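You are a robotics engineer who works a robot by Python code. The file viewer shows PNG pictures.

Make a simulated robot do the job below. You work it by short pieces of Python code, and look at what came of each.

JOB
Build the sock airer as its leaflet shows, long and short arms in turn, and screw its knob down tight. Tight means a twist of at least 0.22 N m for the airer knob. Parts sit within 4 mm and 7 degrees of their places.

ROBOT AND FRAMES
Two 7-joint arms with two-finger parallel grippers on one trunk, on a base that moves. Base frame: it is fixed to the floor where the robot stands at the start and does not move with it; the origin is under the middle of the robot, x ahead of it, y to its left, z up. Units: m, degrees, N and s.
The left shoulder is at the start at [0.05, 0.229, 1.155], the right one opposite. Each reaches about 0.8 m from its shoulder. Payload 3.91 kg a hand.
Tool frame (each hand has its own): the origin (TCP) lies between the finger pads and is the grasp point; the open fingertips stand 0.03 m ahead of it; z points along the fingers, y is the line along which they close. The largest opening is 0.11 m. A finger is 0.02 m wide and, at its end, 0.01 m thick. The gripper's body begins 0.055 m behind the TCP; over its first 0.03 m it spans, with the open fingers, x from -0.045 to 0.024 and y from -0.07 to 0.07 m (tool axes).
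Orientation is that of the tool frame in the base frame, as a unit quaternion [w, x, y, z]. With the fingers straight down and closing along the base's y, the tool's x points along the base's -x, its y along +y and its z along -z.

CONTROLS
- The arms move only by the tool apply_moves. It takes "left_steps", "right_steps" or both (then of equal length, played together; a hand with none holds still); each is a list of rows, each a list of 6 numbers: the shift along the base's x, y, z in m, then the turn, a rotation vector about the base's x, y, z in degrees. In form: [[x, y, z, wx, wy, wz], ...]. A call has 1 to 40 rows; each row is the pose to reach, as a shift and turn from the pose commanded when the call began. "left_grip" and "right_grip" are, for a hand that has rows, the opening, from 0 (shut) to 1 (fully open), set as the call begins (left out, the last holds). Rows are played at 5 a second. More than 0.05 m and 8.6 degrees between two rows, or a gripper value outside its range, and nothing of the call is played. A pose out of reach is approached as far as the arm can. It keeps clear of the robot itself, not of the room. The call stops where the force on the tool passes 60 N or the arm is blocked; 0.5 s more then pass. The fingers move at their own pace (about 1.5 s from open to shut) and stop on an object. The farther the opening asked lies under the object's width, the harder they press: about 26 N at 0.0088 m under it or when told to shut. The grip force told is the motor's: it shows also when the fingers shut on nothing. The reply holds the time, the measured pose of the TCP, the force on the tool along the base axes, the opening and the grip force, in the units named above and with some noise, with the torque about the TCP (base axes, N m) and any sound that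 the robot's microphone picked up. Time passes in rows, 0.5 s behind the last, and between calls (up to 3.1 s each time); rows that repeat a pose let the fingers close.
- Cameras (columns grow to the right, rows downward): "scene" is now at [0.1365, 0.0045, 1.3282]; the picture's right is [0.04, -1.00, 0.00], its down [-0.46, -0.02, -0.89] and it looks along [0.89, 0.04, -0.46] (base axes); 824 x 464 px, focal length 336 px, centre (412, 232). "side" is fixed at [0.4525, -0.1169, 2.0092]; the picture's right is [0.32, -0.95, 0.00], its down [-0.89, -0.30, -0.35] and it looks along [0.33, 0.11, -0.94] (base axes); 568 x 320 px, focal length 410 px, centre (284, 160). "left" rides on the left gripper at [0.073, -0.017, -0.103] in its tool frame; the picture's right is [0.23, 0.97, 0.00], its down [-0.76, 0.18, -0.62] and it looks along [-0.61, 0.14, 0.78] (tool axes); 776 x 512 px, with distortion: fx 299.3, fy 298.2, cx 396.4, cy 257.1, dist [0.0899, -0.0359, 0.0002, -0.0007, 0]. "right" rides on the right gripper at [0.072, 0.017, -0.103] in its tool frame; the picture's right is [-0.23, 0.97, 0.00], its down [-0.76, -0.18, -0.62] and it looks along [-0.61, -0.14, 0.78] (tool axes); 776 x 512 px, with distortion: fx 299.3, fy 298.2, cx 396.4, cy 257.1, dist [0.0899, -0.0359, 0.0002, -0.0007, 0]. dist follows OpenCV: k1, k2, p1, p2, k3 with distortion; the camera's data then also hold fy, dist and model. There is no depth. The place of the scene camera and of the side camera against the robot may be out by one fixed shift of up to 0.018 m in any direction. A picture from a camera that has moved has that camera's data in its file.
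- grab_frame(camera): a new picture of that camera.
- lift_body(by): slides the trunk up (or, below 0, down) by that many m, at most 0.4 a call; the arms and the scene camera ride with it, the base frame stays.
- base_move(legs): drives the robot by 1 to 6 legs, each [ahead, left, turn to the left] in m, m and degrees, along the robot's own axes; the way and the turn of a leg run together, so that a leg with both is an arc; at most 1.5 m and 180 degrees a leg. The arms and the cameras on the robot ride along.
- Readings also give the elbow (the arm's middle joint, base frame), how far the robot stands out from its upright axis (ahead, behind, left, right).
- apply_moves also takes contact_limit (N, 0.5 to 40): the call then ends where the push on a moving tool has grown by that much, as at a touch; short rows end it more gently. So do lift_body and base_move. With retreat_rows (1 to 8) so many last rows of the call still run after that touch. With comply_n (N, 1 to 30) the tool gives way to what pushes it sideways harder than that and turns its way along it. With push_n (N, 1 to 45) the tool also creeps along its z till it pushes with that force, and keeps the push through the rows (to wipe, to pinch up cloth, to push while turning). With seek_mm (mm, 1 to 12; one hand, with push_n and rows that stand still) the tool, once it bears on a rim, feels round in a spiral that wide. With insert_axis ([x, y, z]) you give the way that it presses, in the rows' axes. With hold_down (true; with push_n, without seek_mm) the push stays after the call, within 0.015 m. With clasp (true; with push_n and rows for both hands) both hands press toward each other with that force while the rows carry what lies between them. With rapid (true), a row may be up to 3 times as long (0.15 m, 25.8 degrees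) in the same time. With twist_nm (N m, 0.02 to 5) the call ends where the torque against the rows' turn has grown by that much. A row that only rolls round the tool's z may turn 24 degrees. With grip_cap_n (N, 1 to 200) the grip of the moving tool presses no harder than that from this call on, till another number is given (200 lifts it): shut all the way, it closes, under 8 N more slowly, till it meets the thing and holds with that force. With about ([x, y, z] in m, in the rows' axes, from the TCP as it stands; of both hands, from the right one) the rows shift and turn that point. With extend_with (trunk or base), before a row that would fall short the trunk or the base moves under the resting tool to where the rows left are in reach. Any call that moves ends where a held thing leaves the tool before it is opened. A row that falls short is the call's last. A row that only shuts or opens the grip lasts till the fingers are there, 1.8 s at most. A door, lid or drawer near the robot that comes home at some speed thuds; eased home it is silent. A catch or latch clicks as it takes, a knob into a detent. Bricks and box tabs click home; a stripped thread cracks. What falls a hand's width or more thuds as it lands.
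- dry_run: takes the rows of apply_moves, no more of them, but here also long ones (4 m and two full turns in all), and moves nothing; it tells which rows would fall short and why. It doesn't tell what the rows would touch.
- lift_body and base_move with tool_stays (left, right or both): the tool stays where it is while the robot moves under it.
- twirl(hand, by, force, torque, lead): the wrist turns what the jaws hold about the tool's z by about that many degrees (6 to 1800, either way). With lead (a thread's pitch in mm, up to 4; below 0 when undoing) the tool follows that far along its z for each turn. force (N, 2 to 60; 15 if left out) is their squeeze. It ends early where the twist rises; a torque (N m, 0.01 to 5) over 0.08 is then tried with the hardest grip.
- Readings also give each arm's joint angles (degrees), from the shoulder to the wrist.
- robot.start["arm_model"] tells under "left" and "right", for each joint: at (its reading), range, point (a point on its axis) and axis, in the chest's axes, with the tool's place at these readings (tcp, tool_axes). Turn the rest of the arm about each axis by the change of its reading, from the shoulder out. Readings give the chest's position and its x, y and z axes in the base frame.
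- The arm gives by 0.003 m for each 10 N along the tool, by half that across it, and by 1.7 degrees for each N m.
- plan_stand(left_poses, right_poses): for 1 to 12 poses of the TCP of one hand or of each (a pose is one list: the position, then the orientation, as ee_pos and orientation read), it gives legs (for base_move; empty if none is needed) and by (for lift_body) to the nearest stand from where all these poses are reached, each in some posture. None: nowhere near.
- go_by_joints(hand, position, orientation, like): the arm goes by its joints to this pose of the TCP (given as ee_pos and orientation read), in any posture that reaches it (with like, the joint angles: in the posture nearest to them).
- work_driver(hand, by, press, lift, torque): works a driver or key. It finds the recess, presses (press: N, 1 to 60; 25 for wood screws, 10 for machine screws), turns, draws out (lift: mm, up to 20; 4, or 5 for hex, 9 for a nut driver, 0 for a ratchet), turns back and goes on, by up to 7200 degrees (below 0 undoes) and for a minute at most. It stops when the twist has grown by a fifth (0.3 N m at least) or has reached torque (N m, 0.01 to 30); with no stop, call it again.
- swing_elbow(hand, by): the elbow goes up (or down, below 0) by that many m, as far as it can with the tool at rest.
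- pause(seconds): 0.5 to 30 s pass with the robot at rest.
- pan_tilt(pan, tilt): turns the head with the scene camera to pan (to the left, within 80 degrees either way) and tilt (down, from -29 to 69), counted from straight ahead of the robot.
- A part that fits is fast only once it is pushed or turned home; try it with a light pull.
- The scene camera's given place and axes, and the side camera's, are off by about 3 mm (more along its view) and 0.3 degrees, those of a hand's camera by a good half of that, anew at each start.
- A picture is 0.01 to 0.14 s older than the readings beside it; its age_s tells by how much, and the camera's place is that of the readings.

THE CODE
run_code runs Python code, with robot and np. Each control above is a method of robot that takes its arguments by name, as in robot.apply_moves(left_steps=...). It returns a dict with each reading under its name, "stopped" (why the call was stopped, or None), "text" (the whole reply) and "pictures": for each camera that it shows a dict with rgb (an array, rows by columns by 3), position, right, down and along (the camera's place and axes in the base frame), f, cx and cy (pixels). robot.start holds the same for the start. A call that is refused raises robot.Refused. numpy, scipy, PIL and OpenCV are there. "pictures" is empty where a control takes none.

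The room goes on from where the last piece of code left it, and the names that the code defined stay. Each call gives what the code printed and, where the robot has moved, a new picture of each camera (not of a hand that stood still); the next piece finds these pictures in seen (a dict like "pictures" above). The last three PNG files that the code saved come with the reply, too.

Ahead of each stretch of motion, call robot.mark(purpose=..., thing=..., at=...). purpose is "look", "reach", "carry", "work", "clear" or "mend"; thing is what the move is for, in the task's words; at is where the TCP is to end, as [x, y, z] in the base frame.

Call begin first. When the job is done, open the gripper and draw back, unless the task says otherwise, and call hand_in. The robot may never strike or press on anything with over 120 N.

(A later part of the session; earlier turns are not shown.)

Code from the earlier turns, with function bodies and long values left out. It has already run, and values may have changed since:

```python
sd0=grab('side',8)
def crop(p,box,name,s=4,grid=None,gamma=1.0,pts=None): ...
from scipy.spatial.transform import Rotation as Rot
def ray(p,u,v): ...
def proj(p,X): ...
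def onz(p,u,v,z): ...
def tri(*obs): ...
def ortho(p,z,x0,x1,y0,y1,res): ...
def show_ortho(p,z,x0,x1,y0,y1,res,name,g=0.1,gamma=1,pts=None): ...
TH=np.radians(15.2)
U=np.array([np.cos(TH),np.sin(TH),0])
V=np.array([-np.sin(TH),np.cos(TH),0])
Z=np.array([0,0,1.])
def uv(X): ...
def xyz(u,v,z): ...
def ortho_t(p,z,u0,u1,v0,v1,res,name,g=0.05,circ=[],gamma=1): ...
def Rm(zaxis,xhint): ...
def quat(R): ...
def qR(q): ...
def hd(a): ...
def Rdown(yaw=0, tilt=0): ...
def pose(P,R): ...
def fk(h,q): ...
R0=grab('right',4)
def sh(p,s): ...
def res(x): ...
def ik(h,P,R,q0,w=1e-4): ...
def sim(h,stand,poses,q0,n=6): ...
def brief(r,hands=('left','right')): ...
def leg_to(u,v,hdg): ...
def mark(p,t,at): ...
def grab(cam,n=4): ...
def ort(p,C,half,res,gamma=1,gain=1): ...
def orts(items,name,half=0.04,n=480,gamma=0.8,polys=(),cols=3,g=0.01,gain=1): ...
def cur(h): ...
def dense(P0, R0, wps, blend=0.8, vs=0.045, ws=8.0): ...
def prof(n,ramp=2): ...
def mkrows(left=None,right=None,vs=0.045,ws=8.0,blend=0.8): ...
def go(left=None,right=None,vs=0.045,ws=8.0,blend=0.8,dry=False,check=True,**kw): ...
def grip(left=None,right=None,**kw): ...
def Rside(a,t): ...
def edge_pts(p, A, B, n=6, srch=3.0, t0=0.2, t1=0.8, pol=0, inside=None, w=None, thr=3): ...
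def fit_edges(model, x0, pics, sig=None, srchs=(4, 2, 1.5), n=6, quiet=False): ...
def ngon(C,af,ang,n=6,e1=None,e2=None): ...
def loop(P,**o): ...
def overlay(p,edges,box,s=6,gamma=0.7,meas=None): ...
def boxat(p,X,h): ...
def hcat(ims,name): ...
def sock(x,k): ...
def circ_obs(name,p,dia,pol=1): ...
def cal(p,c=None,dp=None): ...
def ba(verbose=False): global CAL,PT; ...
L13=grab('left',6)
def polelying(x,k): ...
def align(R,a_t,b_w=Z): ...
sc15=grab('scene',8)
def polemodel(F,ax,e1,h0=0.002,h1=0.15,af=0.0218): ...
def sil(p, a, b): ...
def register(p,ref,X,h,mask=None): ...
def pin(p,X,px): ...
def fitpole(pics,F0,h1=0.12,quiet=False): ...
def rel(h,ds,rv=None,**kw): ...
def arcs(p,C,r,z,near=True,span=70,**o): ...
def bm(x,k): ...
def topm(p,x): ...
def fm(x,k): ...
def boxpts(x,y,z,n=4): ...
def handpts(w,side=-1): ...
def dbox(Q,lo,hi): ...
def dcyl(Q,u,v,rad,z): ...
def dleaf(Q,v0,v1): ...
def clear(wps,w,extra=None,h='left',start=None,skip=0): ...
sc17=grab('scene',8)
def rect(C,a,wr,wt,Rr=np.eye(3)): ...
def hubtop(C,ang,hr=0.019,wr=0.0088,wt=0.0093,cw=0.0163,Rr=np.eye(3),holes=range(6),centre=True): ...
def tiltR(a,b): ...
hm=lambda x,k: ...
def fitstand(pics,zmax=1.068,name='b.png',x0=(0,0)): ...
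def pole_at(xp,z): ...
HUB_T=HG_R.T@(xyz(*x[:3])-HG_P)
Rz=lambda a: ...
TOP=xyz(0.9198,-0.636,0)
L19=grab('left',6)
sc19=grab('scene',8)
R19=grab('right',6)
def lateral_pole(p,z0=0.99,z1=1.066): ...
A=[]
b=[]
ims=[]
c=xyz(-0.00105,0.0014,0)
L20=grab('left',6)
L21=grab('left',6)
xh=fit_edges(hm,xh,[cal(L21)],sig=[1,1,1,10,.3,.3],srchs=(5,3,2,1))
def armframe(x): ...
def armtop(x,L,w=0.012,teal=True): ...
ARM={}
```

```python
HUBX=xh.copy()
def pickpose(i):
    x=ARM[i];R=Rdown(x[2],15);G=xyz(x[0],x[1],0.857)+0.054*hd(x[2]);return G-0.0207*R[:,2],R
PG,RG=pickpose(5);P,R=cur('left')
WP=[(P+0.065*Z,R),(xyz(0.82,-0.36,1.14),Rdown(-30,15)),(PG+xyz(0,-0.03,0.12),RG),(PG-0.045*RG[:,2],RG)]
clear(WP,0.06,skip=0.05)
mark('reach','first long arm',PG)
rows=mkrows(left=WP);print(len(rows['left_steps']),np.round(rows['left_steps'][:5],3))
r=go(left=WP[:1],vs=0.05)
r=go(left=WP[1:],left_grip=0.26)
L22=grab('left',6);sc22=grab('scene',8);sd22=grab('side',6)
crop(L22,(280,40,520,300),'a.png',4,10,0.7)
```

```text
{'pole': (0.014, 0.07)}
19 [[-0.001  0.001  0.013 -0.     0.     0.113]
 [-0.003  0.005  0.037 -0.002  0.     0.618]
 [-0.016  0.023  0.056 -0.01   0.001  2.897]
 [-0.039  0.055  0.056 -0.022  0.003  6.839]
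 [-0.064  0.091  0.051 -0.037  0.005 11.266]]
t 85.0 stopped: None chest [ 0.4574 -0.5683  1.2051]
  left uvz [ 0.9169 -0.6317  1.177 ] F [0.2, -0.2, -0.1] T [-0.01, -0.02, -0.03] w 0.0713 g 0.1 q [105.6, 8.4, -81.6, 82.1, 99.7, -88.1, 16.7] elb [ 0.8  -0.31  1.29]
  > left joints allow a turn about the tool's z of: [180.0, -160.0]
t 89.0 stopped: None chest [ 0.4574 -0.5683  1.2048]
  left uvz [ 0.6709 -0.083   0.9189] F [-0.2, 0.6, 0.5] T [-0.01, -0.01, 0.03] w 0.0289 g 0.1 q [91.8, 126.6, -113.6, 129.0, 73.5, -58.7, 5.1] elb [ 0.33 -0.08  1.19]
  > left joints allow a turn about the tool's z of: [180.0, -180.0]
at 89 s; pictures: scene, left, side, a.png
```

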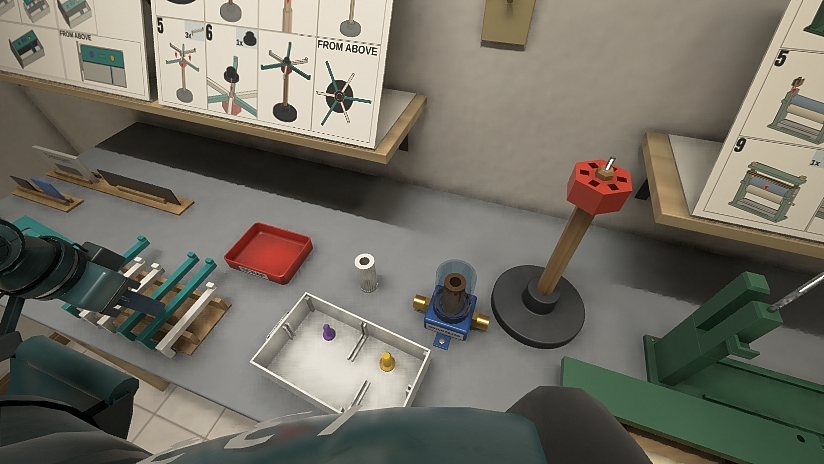

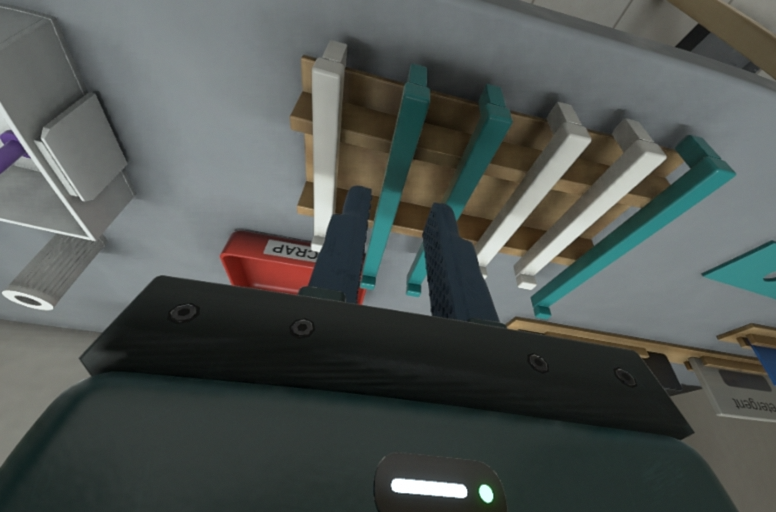

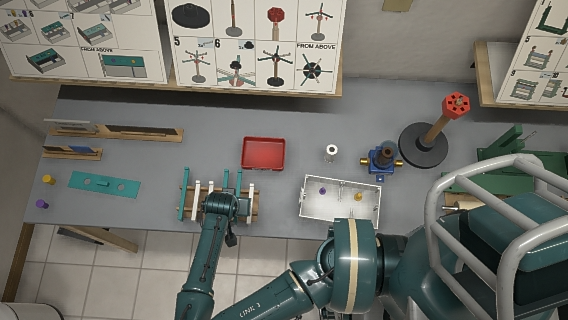

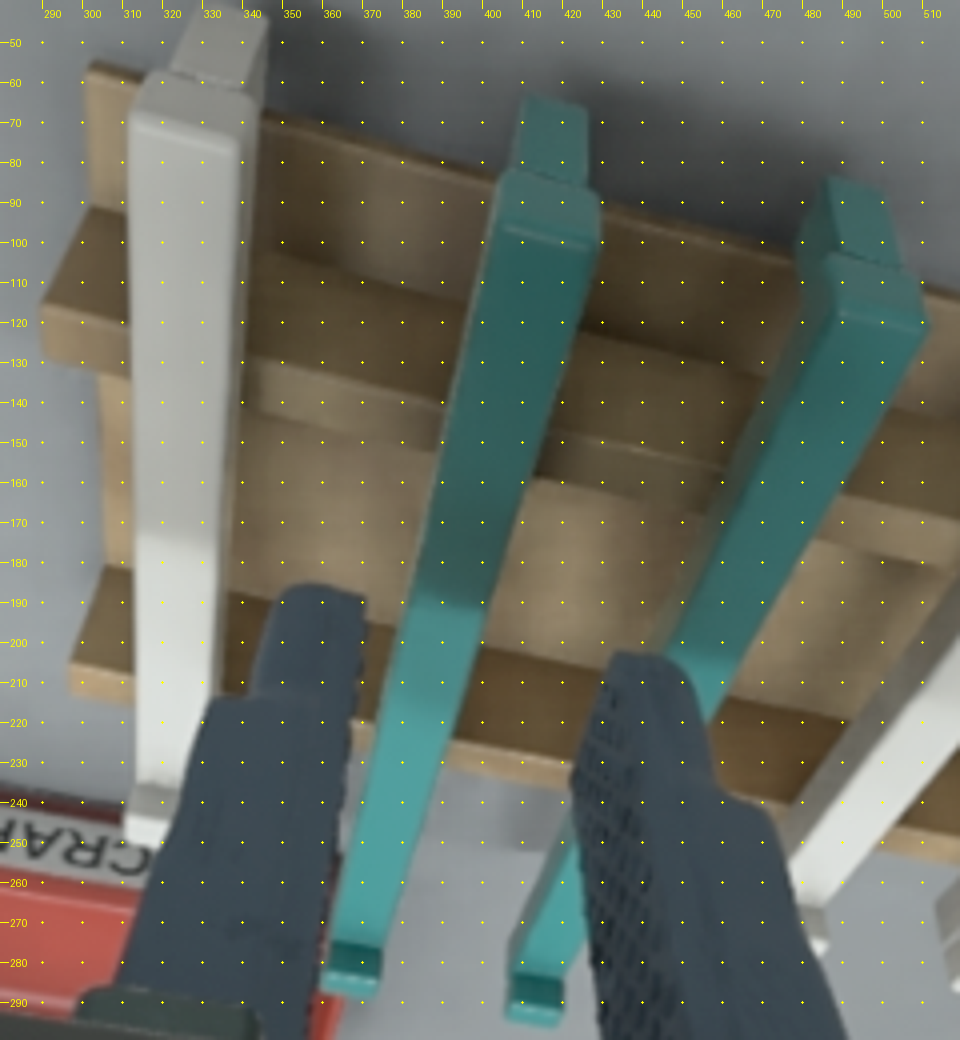

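```python
def seg_hidden(o,X,lo,hi):
    d=X-o;d=np.where(np.abs(d)<1e-12,1e-12,d);t1=(lo-o)/d;t2=(hi-o)/d
    a=np.minimum(t1,t2).max();b=np.maximum(t1,t2).min();return a<b and a<0.995 and b>0
def arm_boxes(D,L):
    w,h,p0,pr,pw,pl=D
    return [(np.array([0,-w/2,-h]),np.array([L,w/2,0.])),(np.array([p0,-pw/2,-h-pl]),np.array([p0+pr,pw/2,-h]))]
def arm_samples(p,O,Rr,D,L,xmax):
    o=Rr.T@(p['position']-O);B=arm_boxes(D,L);out=[]
    for bi,(lo,hi) in enumerate(B):
        for ax in range(3):
            j,k=[a for a in range(3) if a!=ax]
            for sj in (0,1):
                for sk in (0,1):
                    if bi==1 and k==2 and sk==1: continue
                    if bi==0 and j==0 and sj==1: continue
                    dj=(o[j]-hi[j]) if sj else (lo[j]-o[j]);dk=(o[k]-hi[k]) if sk else (lo[k]-o[k])
                    if not((dj>0)^(dk>0)) and not (bi==0 and ax==1 and dj>0): continue
                    top=min(hi[ax],xmax) if ax==0 else hi[ax]
                    for s in np.arange(lo[ax]+.002,top-.0019,0.002 if top-lo[ax]>.03 else 0.001):
                        X=np.zeros(3);X[ax]=s;X[j]=(lo,hi)[sj][j];X[k]=(lo,hi)[sk][k]
                        if seg_hidden(o,X,B[1-bi][0]-.001,B[1-bi][1]+.001) or seg_hidden(o,o+(X-o)*3,B[1-bi][0]-.0005,B[1-bi][1]+.0005): continue
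                        out.append((bi,(X-lo)/(hi-lo),ax))
    return out
def arm_edges(O,Rr,D,L,smp,thr=2):
    B=arm_boxes(D,L);E=[]
    for bi,t,ax in smp:
        X=O+Rr@(B[bi][0]+t*(B[bi][1]-B[bi][0]));E.append((X-Rr[:,ax]*.0005,X+Rr[:,ax]*.0005,dict(n=1,t0=.5,t1=.5,thr=thr)))
    return E
def Rarm(yaw,pitch=0,roll=0): return Rot.from_euler('ZYX',[yaw+np.degrees(TH),pitch,roll],degrees=True).as_matrix()
D0=np.array([.012,.012,.0015,.009,.008,.022]);LEN={1:.155,2:.115,3:.115,4:.155,5:.155,6:.115}
items=[(cal(L22),i,0.045) for i in range(1,7)]+[(cal(L13),1,0.1),(cal(sc17),4,0.1),(cal(sc17),5,0.1),(cal(sc17),1,0.1),(cal(R0),1,.1)]
x0=np.r_[D0,0.862,0.3,np.concatenate([ARM[i][:2] for i in range(1,7)])]
def am(x,k): p,i,xm=items[k];return arm_edges(xyz(x[6+2*i],x[7+2*i],x[6]),Rarm(x[7]),x[:6],LEN[i],SMP[k])
x=x0
for srs in ((4,3,2),(2,1.5)):
    SMP=[arm_samples(p,xyz(x[6+2*i],x[7+2*i],x[6]),Rarm(x[7]),x[:6],LEN[i],xm) for p,i,xm in items]
    x=fit_edges(am,x,[it[0] for it in items],srchs=srs);print(x)
overlay(items[0][0],sum([am(x,k) for k in range(6)],[]),(295,30,750,210),3.5).save('a.png')
hcat([overlay(items[6][0],am(x,6),(660,170,750,240),8,meas=6),overlay(items[4][0],am(x,4),(380,50,450,120),8,meas=4)],'b.png')
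XA=x.copy()
```

```text
n 1238 rms px 0.36 med 0.18
[ 0.0118  0.0102 -0.0001  0.0089  0.0081  0.0208  0.8656 -0.2485  0.6349  0.0699  0.635   0.0315  0.6353 -0.0074  0.6358 -0.0464  0.636  -0.0854  0.6356
 -0.1243]
n 1173 rms px 0.28 med 0.15
[ 0.0118  0.0101 -0.0001  0.0088  0.0082  0.0206  0.8659 -0.1181  0.6347  0.0694  0.6349  0.0311  0.6352 -0.0077  0.6358 -0.0466  0.6358 -0.0855  0.6355
 -0.1243]
at 89 s; pictures: a.png, b.png
```

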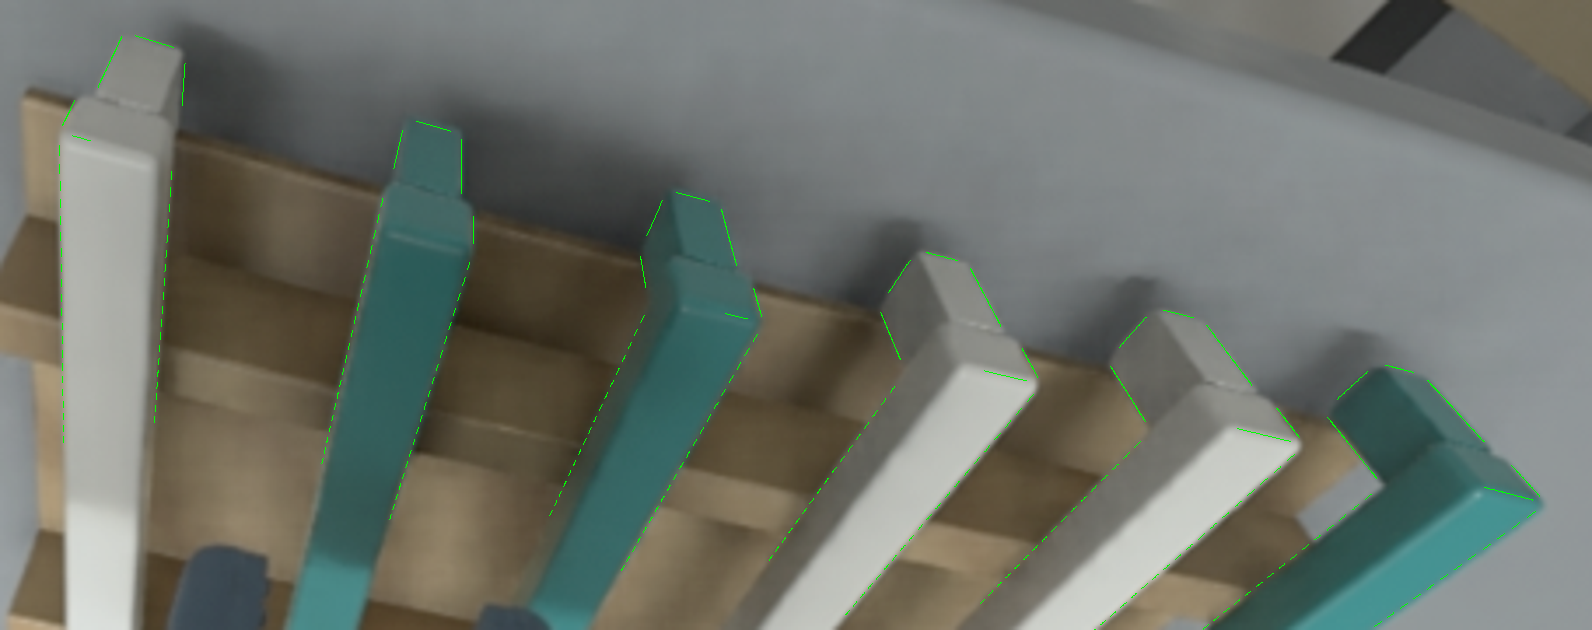

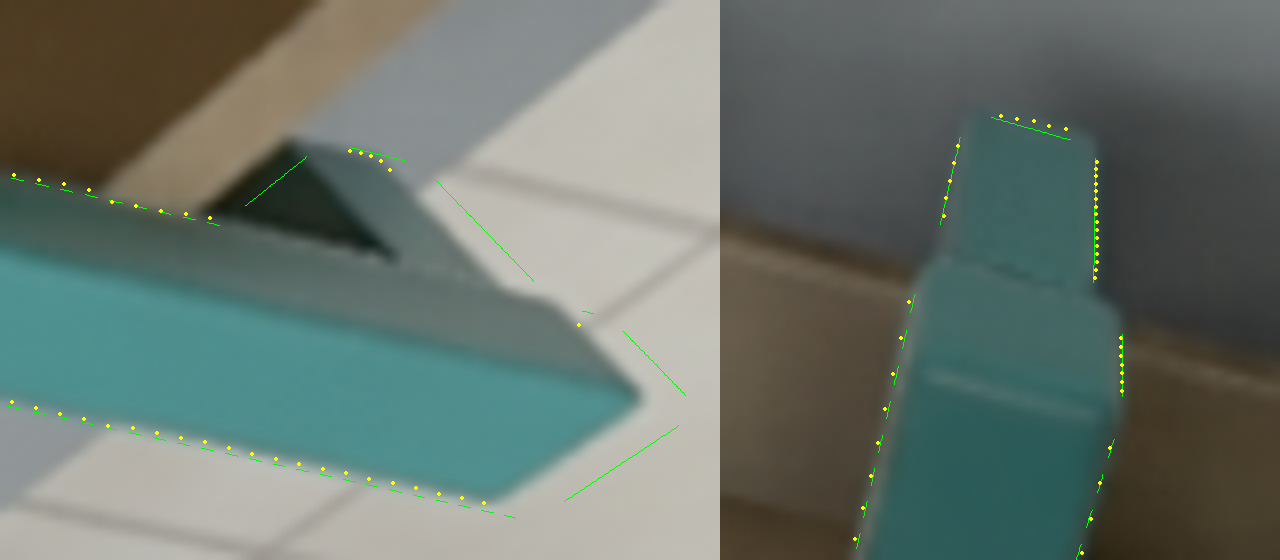

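```python
DA=np.array([.0119,.0101,0,.0089,.0081,.021])
for i in range(1,7): ARM[i]=np.array([0.6357,0.5*(ARM[i][1]+XA[7+2*i])-0.0004,0.1])
def pickpose(i):
    x=ARM[i];R=Rdown(x[2],15);G=xyz(x[0],x[1],0.859)+0.054*hd(x[2]);return G-0.0207*R[:,2],R
def fit_arm(p,O,Rr,L,xmax=0.035,srchs=((7,4),(2.5,1.5))):
    c=cal(p);x=np.zeros(6)
    f=lambda x:(O+x[:3],Rr@Rot.from_rotvec(np.radians(x[3:])).as_matrix())
    for sr in srchs:
        smp=arm_samples(c,*f(x),DA,L,xmax);xs=x.copy()
        x=fit_edges(lambda x,k:arm_edges(*f(x),DA,L,smp,1.2),x,[c],sig=[1,1,.0004,.3,.15,.6],srchs=sr)
    return (*f(x),arm_edges(*f(x),DA,L,smp),x)
HELD={}
def pick(i):
    PG,RG=pickpose(i)
    r=go(left=[(PG,RG)],vs=0.02)
    assert np.abs(r['left_force']).max()<4
    r=grip(left=0);measure_held(i)
def measure_held(i):
    p=grab('left',6);P,R=cur('left')
    O,Rr,E,x=fit_arm(p,xyz(ARM[i][0],P@V+0.0005,0.865),Rarm(0.1),LEN[i]);print('root',uv(O),x[3:])
    HELD.update(i=i,O=R.T@(O-P),R=R.T@Rr,pic=p);print('in tool',HELD['O'])
    overlay(cal(p),E,boxat(cal(p),O,70),5,meas=0).save('a.png')
mark('reach','first long arm',pickpose(5)[0])
pick(5)
```

```text
t 90.4 stopped: None chest [ 0.4574 -0.5683  1.2054]
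  left uvz [ 0.684  -0.0847  0.8796] F [0.4, -0.8, -0.7] T [0.0, 0.02, 0.0] w 0.0289 g 0.0 q [94.2, 120.9, -123.0, 124.9, 67.6, -52.8, 9.8] elb [ 0.36 -0.06  1.19]
  > left joints allow a turn about the tool's z of: [190.0, -180.0]
t 91.2 stopped: None chest [ 0.4574 -0.5683  1.2054]
  left uvz [ 0.6841 -0.0848  0.8798] F [0.9, -0.6, -0.2] T [-0.03, -0.01, 0.01] w 0.0108 g 26.4 q [94.2, 120.9, -123.0, 124.9, 67.6, -52.8, 9.8] elb [ 0.36 -0.06  1.19]
  > left_mean force: [-0.01, -0.1, 0.25]
  > right_mean force: [0.18, -0.23, -0.41]
  > left joints allow a turn about the tool's z of: [190.0, -180.0]
n 65 rms px 0.41 med 0.09
n 65 rms px 0.21 med 0.09
root [ 0.6368 -0.0855  0.8652] [ 0.7226  0.1529 -0.2272]
in tool [ 0.0494 -0.0006  0.0018]
at 91 s; pictures: scene, left, side, a.png
```

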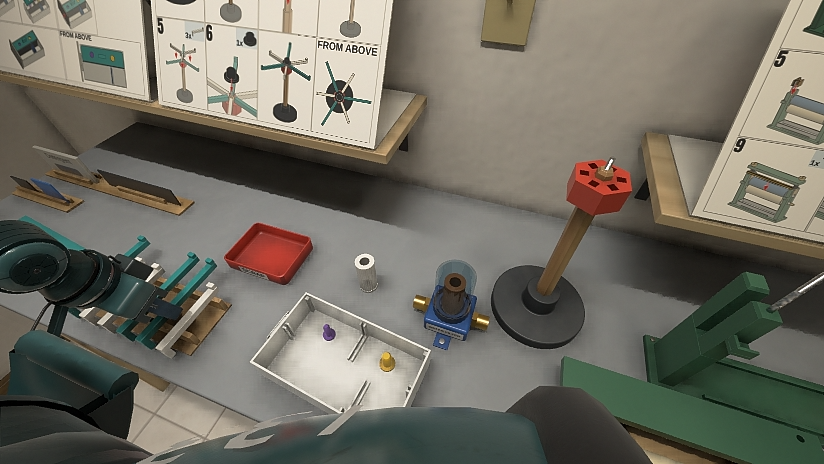

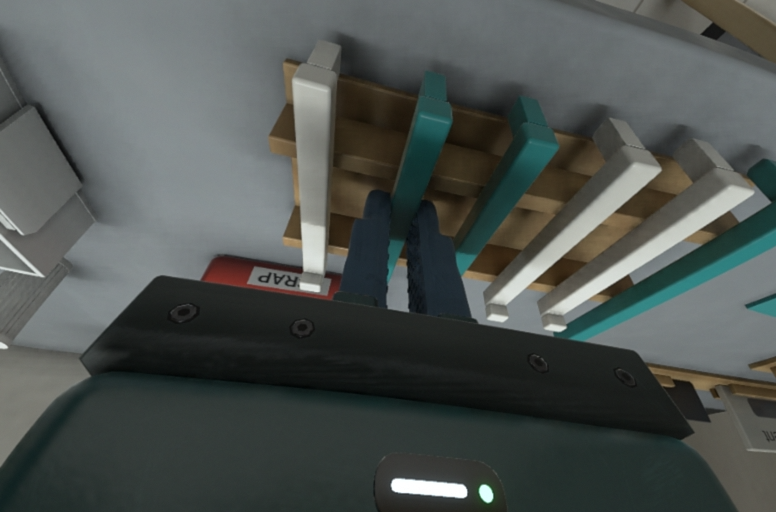

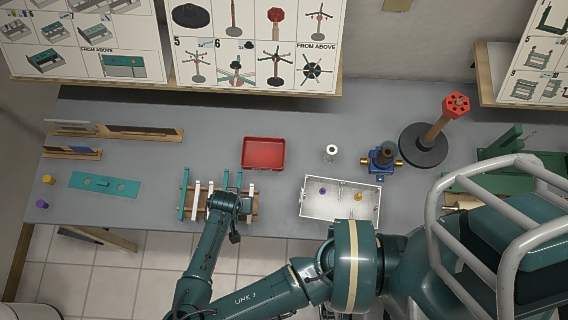

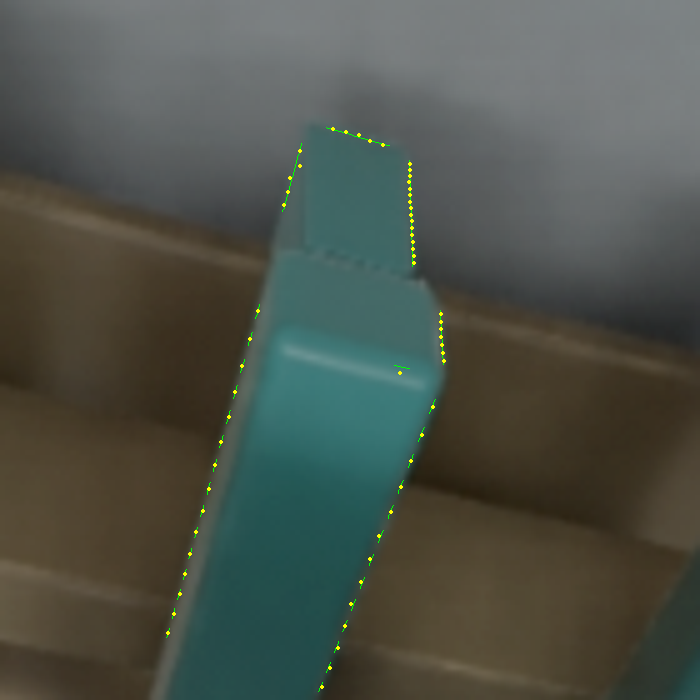

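```python
FREE=set(range(6))
def hubmodel(x,holes): return hubtop(xyz(*x[:3]),x[3],Rr=tiltR(x[4],x[5]),holes=holes,centre=False)
def hub_outline(p,x,af=0.056):
    C=xyz(*x[:3]);T=tiltR(x[4],x[5]);a=ngon(C-0.03*T@Z,af,x[3],6,T@U,T@V);b=ngon(C,af,x[3],6,T@U,T@V);s,f=sil(p,a,b)
    o=dict(inside=C-.015*Z,pol=-1,w=[1,-.5,-.5],thr=4,n=6,t0=.1,t1=.9)
    return [(a[i],b[i],o) for i in s]+[((a[i],a[(i+1)%6],o) if i in f else (b[i],b[(i+1)%6],o)) for i in range(6)]
cq=[cal(sc22),cal(sd22)]
x=fit_edges(lambda x,k:hubmodel(x,FREE)+hub_outline(cq[k],x,x[6]),[*HUBX,0.056],cq,sig=[1,1,1,10,1,1,1],srchs=(2.5,1.5,1));print(x,HUBX)
HUB_SC0=x.copy()
def place_pose(xh,j,gap):
    T=tiltR(xh[4],xh[5]);a=xh[3]+30+60*j;Ra=T@Rarm(a)
    O=xyz(*xh[:3])+Ra@np.array([0.019-DA[3]/2,0,DA[1]+DA[5]+gap])
    R=Ra@HELD['R'].T;return O-R@HELD['O'],R
def carry(xh,j,yaw,dry=False):
    P,R=cur('left');PT_,RT_=place_pose(xh,j,0.004)
    up=PT_+0.045*Z
    via=xyz(0.76,-0.30,1.10)+0.04*hd(yaw*0.55)
    WP=[(P+0.065*Z,R),(via,Rdown(yaw*0.55,15)),(up+xyz(-0.025,0.06,0.008),Rdown(yaw*0.95,15)),(up,RT_),(PT_,RT_)]
    L=LEN[HELD['i']];ap=np.r_[boxpts((0,L),(-.006,.006),(-.01,.01),5),boxpts((0,.009),(-.004,.004),(-.031,-.01),2)]@HELD['R'].T+HELD['O']
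    clear(WP,0.012,ap)
    return go(left=WP,blend=0.55,dry=dry,vs=0.043)
mark('carry','first long arm',place_pose(HUBX,0,-0.021)[0])
r=carry(HUBX,0,30.8)
```

```text
n 231 rms px 0.21 med 0.11
[ 0.921  -0.6361  1.1032  0.7113 -0.1867  0.1859  0.0561] [ 0.9199 -0.6359  1.1046  0.8779  0.2299 -0.1617]
{'shelf1': (0.056, 0.49), 'leaf1': (0.043, 0.61), 'pole': (0.003, 0.99)}
t 95.7 stopped: None chest [ 0.4574 -0.5683  1.2051]
  left uvz [ 0.9738 -0.6054  1.1549] F [-1.0, -0.1, -0.7] T [-0.02, 0.03, 0.02] w 0.0108 g 26.2 q [108.5, -0.6, -91.6, 66.7, 92.5, -97.1, 97.2] elb [ 0.8  -0.36  1.3 ]
  > left joints allow a turn about the tool's z of: [260.0, -70.0]
at 96 s; pictures: scene, left, side
```

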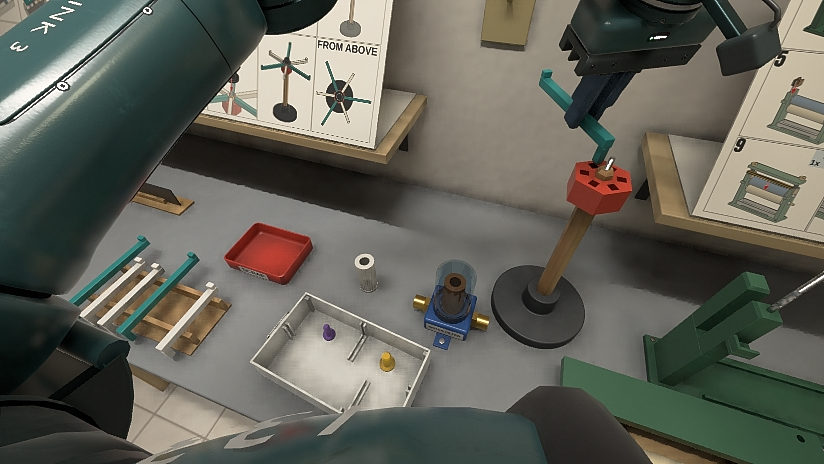

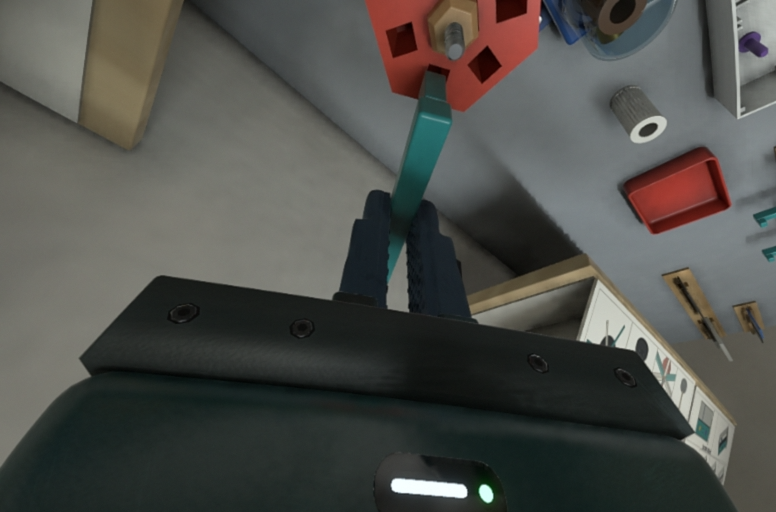

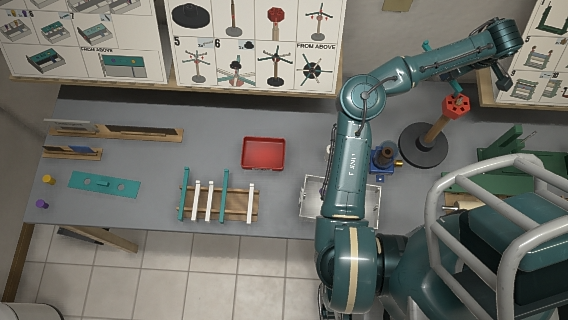

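```python
def measure(j,xh0,scene=True):
    p=grab('left',6);c=cal(p);P,R=cur('left');L=LEN[HELD['i']]
    O,Rr,E,xa=fit_arm(p,P+R@HELD['O'],R@HELD['R'],L,srchs=((3,2),(1.5,)))
    def hmod(x,k):
        T=tiltR(x[4],x[5]);a=x[3]+30+60*j;C=xyz(*x[:3])
        return hubmodel(x,FREE-{j})+[loop(rect(C+0.019*T@hd(a),a,.0095,.0085,T),pol=1,w=[1,0,0],n=6,t0=.25,t1=.75)[1]]+hub_outline(c,x)
    xh=fit_edges(hmod,xh0[:6],[c],sig=[1,1,.001,10,.2,.2],srchs=(8,4,2,1.2))
    def off(O,Rr,xh):
        T=tiltR(xh[4],xh[5]);Ra=T@Rarm(xh[3]+30+60*j);H=xyz(*xh[:3])+Ra@[0.019,0,0];B=O+Rr@[DA[3]/2,0,-DA[1]-DA[5]]
        return Ra.T@(B-H),np.degrees(Rot.from_matrix(Ra.T@Rr).as_rotvec()),Ra,B
    d,w,Ra,B=off(O,Rr,xh);print('hand: slip',xa,'hub',xh,'\n  peg-hole (rad,tan,up) mm',d*1000,'rot',w)
    ims=[overlay(c,E+hmod(xh,0),(340,0,550,170),4)]
    out=dict(d=d,w=w,Ra=Ra,B=B,xh=xh)
    if scene:
        s=grab('scene',6);cs=cal(s)
        xs=fit_edges(lambda x,k:hubmodel(x,FREE-{j})+hub_outline(cs,x),xh,[cs],sig=[1,1,.0001,10,.2,.2],srchs=(3,1.5,1))
        O2,R2_,E2,_=fit_arm(s,O+xyz(*(xs-xh)[:3]),Rr,L,srchs=((2.5,1.5),(1.2,)))
        d2,w2,_,_=off(O2,R2_,xs);print('head: hub',xs,'\n  peg-hole mm',d2*1000,'rot',w2);out['d2']=d2
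        ims.append(overlay(cs,E2+hubmodel(xs,FREE)+hub_outline(cs,xs),boxat(cs,xyz(*xh[:3]),50),7))
    hcat(ims,'a.png');return out
M=measure(0,HUBX)
```

```text
n 63 rms px 0.29 med 0.13
n 62 rms px 0.23 med 0.10
Traceback (most recent call last):
  File "code57", line 22, in <module>
    M=measure(0,HUBX)
  File "code57", line 8, in measure
    xh=fit_edges(hmod,xh0[:6],[c],sig=[1,1,.001,10,.2,.2],srchs=(8,4,2,1.2))
  File "code29", line 35, in fit_edges
    f=least_squares(res,x,loss='soft_l1',f_scale=0.3,x_scale='jac');x=f.x
  File "code29", line 32, in res
    A,B,_=M[k][j];nn=np.cross(A-o,B-o);out.append(pics[k]['f']*(nn@d)/np.linalg.norm(nn))
          ~~~~^^^
IndexError: list index out of range
at 96 s; pictures: none, as the robot has not moved
```

```python
def hub_outline(p,x,af=0.056):
    C=xyz(*x[:3]);T=tiltR(x[4],x[5]);a=ngon(C-0.03*T@Z,af,x[3],6,T@U,T@V);b=ngon(C,af,x[3],6,T@U,T@V)
    r0=ngon(xyz(*HUBX[:3]),af,HUBX[3]);s,f=sil(p,r0,r0)
    o=dict(inside=C-.015*Z,pol=-1,w=[1,-.5,-.5],thr=4,n=6,t0=.1,t1=.9)
    return [(a[i],b[i],o) for i in s]+[((a[i],a[(i+1)%6],o) if i in f else (b[i],b[(i+1)%6],o)) for i in range(6)]
M=measure(0,HUBX)
```

```text
n 63 rms px 0.29 med 0.13
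n 62 rms px 0.23 med 0.10
n 54 rms px 0.26 med 0.20
hand: slip [-0.0005 -0.0001 -0.0001 -0.3778  1.3266  0.2305] hub [ 0.9193 -0.6372  1.1043  0.6592  0.2728 -0.0878] 
  peg-hole (rad,tan,up) mm [ 0.1589 -1.4032  4.5957] rot [-0.3671  1.0807  0.5412]
n 100 rms px 0.13 med 0.08
n 85 rms px 0.30 med 0.16
n 86 rms px 0.22 med 0.13
head: hub [ 0.9194 -0.6358  1.1042  0.6267  0.1805  0.0117] 
  peg-hole mm [ 0.7251 -2.6592  4.2108] rot [-0.5303  1.0223 -1.9703]
at 96 s; pictures: a.png
```

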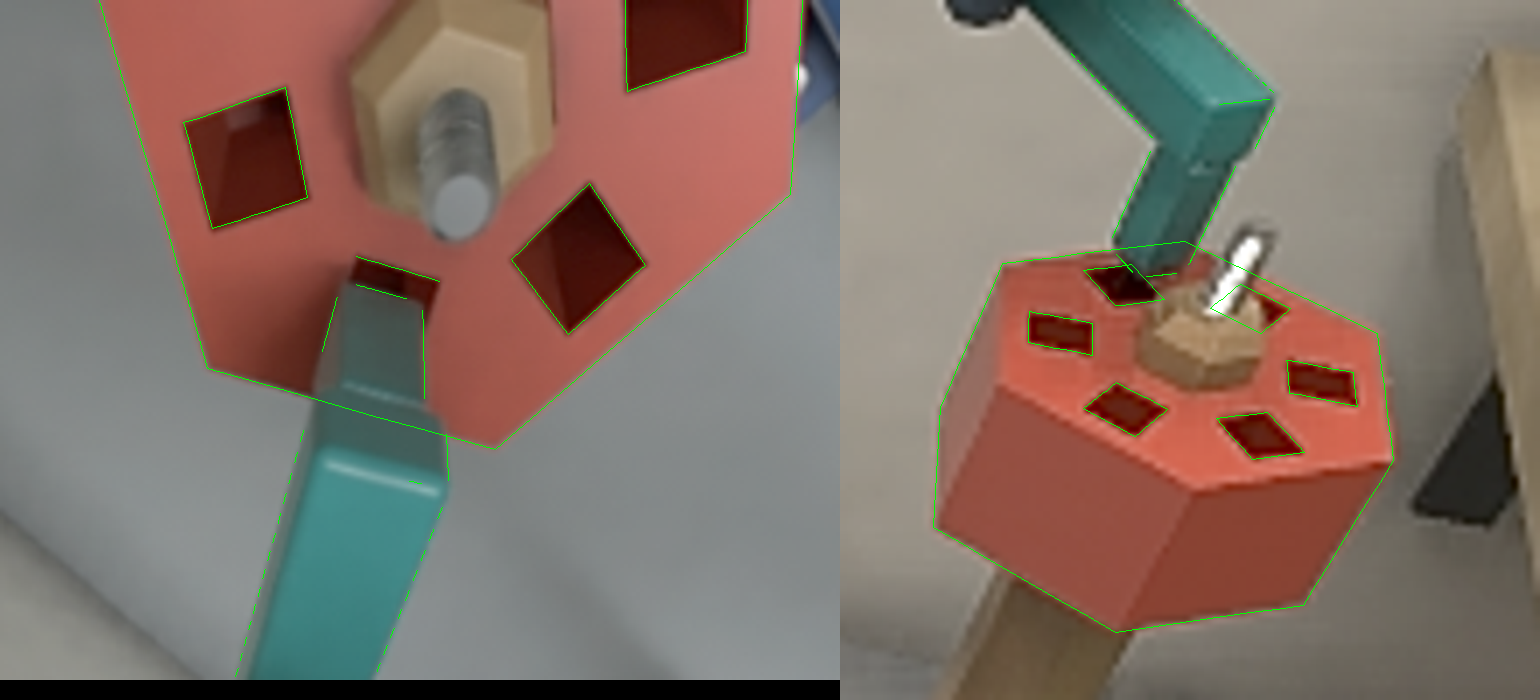

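```python
def combine(M):
    a=M['Ra'].T@(M['B']-cal(dict(robot.grab_frame(camera='left')['pictures']['left'],cam='left'))['position']);b=M['Ra'].T@(M['B']-cal(sc22)['position'])
    a/=np.linalg.norm(a);b/=np.linalg.norm(b)
    W=lambda n,s,t:(np.eye(3)-np.outer(n,n))/s**2+np.outer(n,n)/t**2
    Wa,Wb=W(a,.1,1.0),W(b,.25,3);d=np.linalg.solve(Wa+Wb,Wa@M['d']+Wb@M['d2']);print('combined mm',d*1000);return d
d=combine(M)
P,R=cur('left');s=grab('scene',6);O2,R2_,E2,x2=fit_arm(s,P+R@HELD['O'],R@HELD['R'],.155,xmax=0.14,srchs=((4,2),(1.5,)))
print(x2,np.degrees(Rot.from_matrix(M['Ra'].T@R2_).as_rotvec()))
pl=grab('left',4)
hcat([overlay(cal(s),E2,(530,55,640,185),5,meas=0),overlay(cal(HELD['pic']),[],(360,60,470,300),3),overlay(cal(pl),[],(360,60,470,300),3)],'a.png')
```

```text
combined mm [-0.1025 -1.5005  5.1346]
n 173 rms px 0.41 med 0.09
n 168 rms px 0.25 med 0.07
[-0.001   0.0005  0.0001 -0.6857  0.0346 -0.071 ] [-0.6708 -0.2122  0.2388]
at 96 s; pictures: a.png
```

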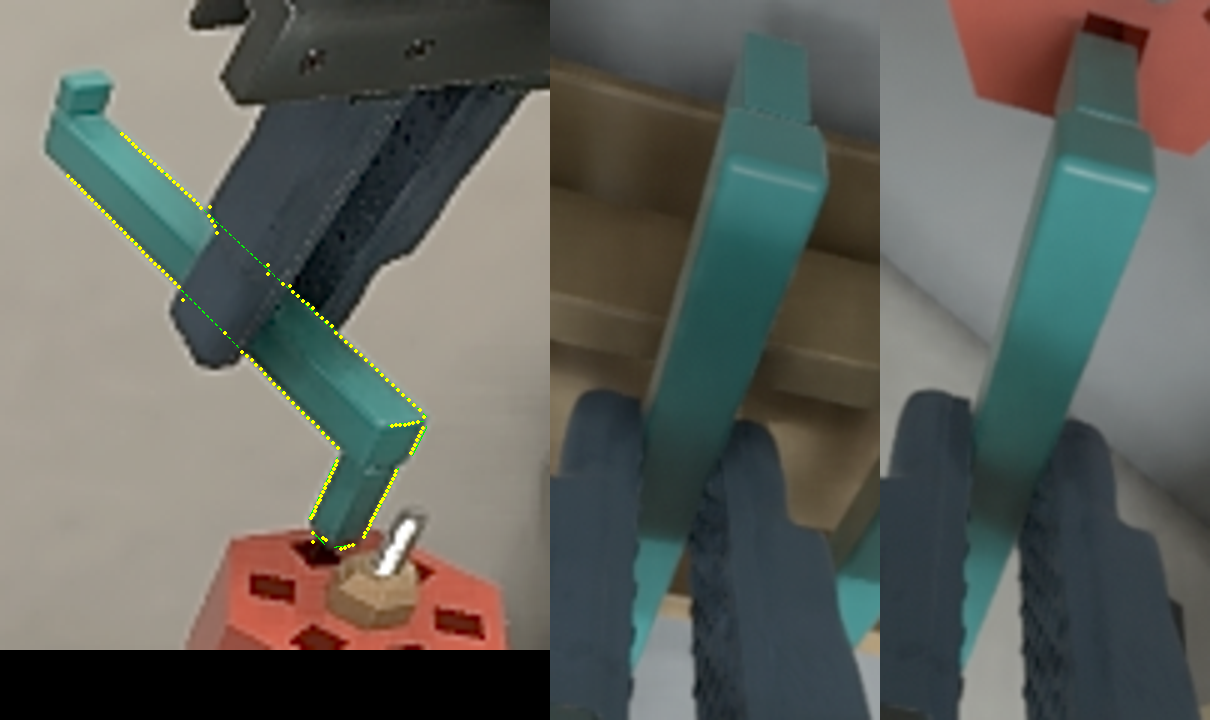

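```python
def fit_arm(p,O,Rr,L,xmax=0.035,srchs=((7,4),(2.5,1.5)),sig=[1,1,.0004,.01,.01,.01]):
    c=cal(p);x=np.zeros(6)
    f=lambda x:(O+x[:3],Rr@Rot.from_rotvec(np.radians(x[3:])).as_matrix())
    for sr in srchs:
        smp=arm_samples(c,*f(x),DA,L,xmax)
        x=fit_edges(lambda x,k:arm_edges(*f(x),DA,L,smp,1.2),x,[c],sig=sig,srchs=sr,quiet=True)
    return (*f(x),arm_edges(*f(x),DA,L,smp),x)
HELD['R']=HELD['R']@Rot.from_rotvec(np.radians([-0.5,0,0])).as_matrix()
r=rel('left',[M['Ra']@(np.array([0,0,0.0015])-d)])
M=measure(0,M['xh']);d=combine(M)
```

```text
t 96.3 stopped: None chest [ 0.4574 -0.5683  1.2051]
  left uvz [ 0.9736 -0.6035  1.1513] F [-0.5, -0.4, -0.9] T [0.01, 0.01, -0.01] w 0.0108 g 26.5 q [108.1, -0.1, -91.8, 67.5, 92.2, -96.8, 97.6] elb [ 0.8  -0.36  1.3 ]
  > left joints allow a turn about the tool's z of: [270.0, -70.0]
n 55 rms px 0.26 med 0.23
hand: slip [-0.0008  0.0006 -0.0023  0.0022  0.0031 -0.    ] hub [ 0.9199 -0.6358  1.1035  0.7475  0.3142 -0.055 ] 
  peg-hole (rad,tan,up) mm [ 0.7838  0.0705 -0.2792] rot [-0.4763 -0.2952  0.2218]
n 99 rms px 0.13 med 0.07
head: hub [ 0.9204 -0.636   1.1035  0.7849  0.168   0.0256] 
  peg-hole mm [ 0.2467 -0.3559  0.4387] rot [-0.3321 -0.2107  0.1839]
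combined mm [ 0.378  -0.0726  0.5793]
at 96 s; pictures: scene, left, side, a.png
```

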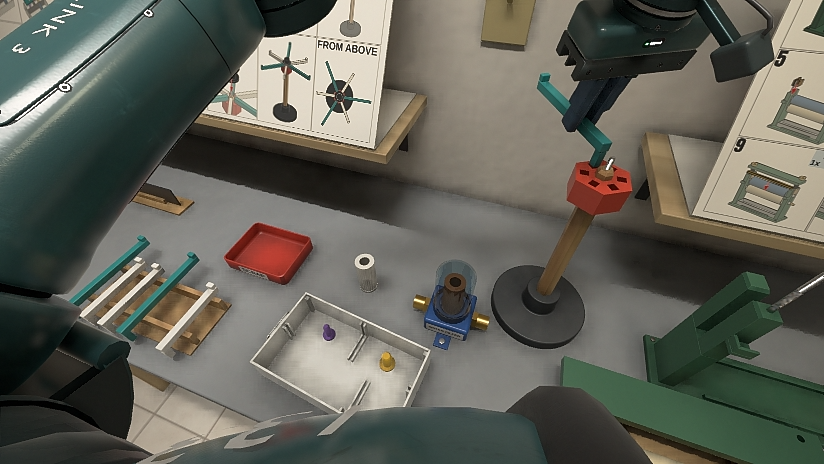

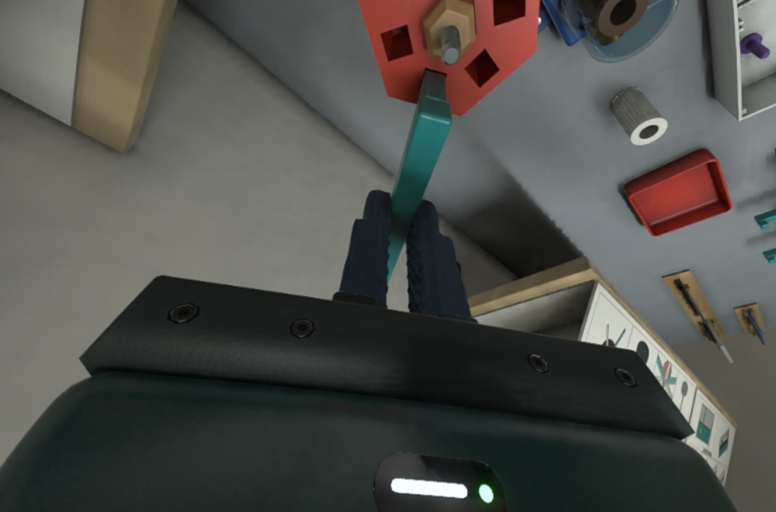

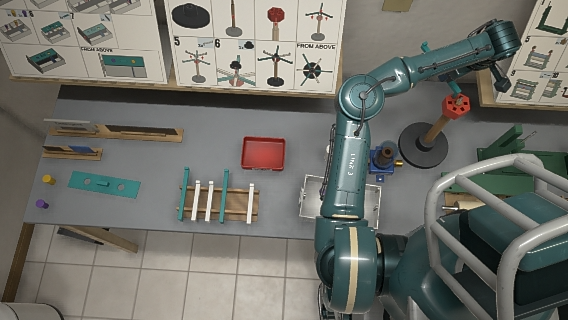

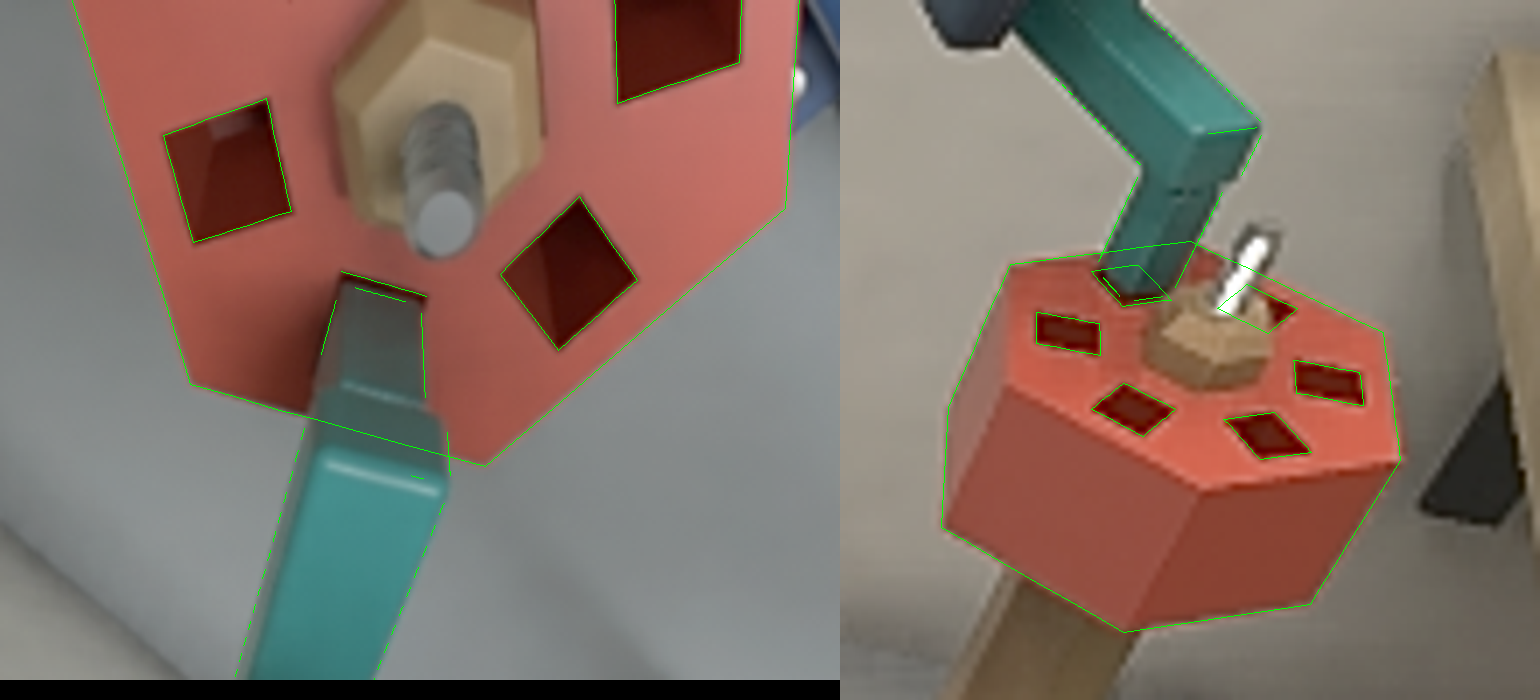

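```python
r=rel('left',[-z*Z for z in (0.002,0.004,0.008,0.012,0.016,0.019,0.021,0.0225,0.024)],contact_limit=2.5)
def look():
    p=grab('left',4);s=grab('scene',6)
    hcat([overlay(cal(p),[],(340,0,550,220),3.5),overlay(cal(s),[],(520,90,690,230),5.5)],'a.png')
look()
```

```text
t 98.7 stopped: stopped in row 9 (left hand): the force on the tool changed by as much as was asked; the commanded pose now lies on the row's line, as far along as the tool got chest [ 0.4573 -0.5683  1.2054]
  left uvz [ 0.9737 -0.6029  1.1311] F [-0.7, 0.1, 0.5] T [-0.01, 0.06, 0.04] w 0.0108 g 26.0 q [106.8, 0.4, -93.6, 69.6, 91.8, -94.5, 99.0] elb [ 0.8  -0.35  1.29]
  > left joints allow a turn about the tool's z of: [270.0, -70.0]
  > stopped in row 9 (left hand): the force on the tool changed by as much as was asked; the commanded pose now lies on the row's line, as far along as the tool got
at 99 s; pictures: scene, left, side, a.png
```

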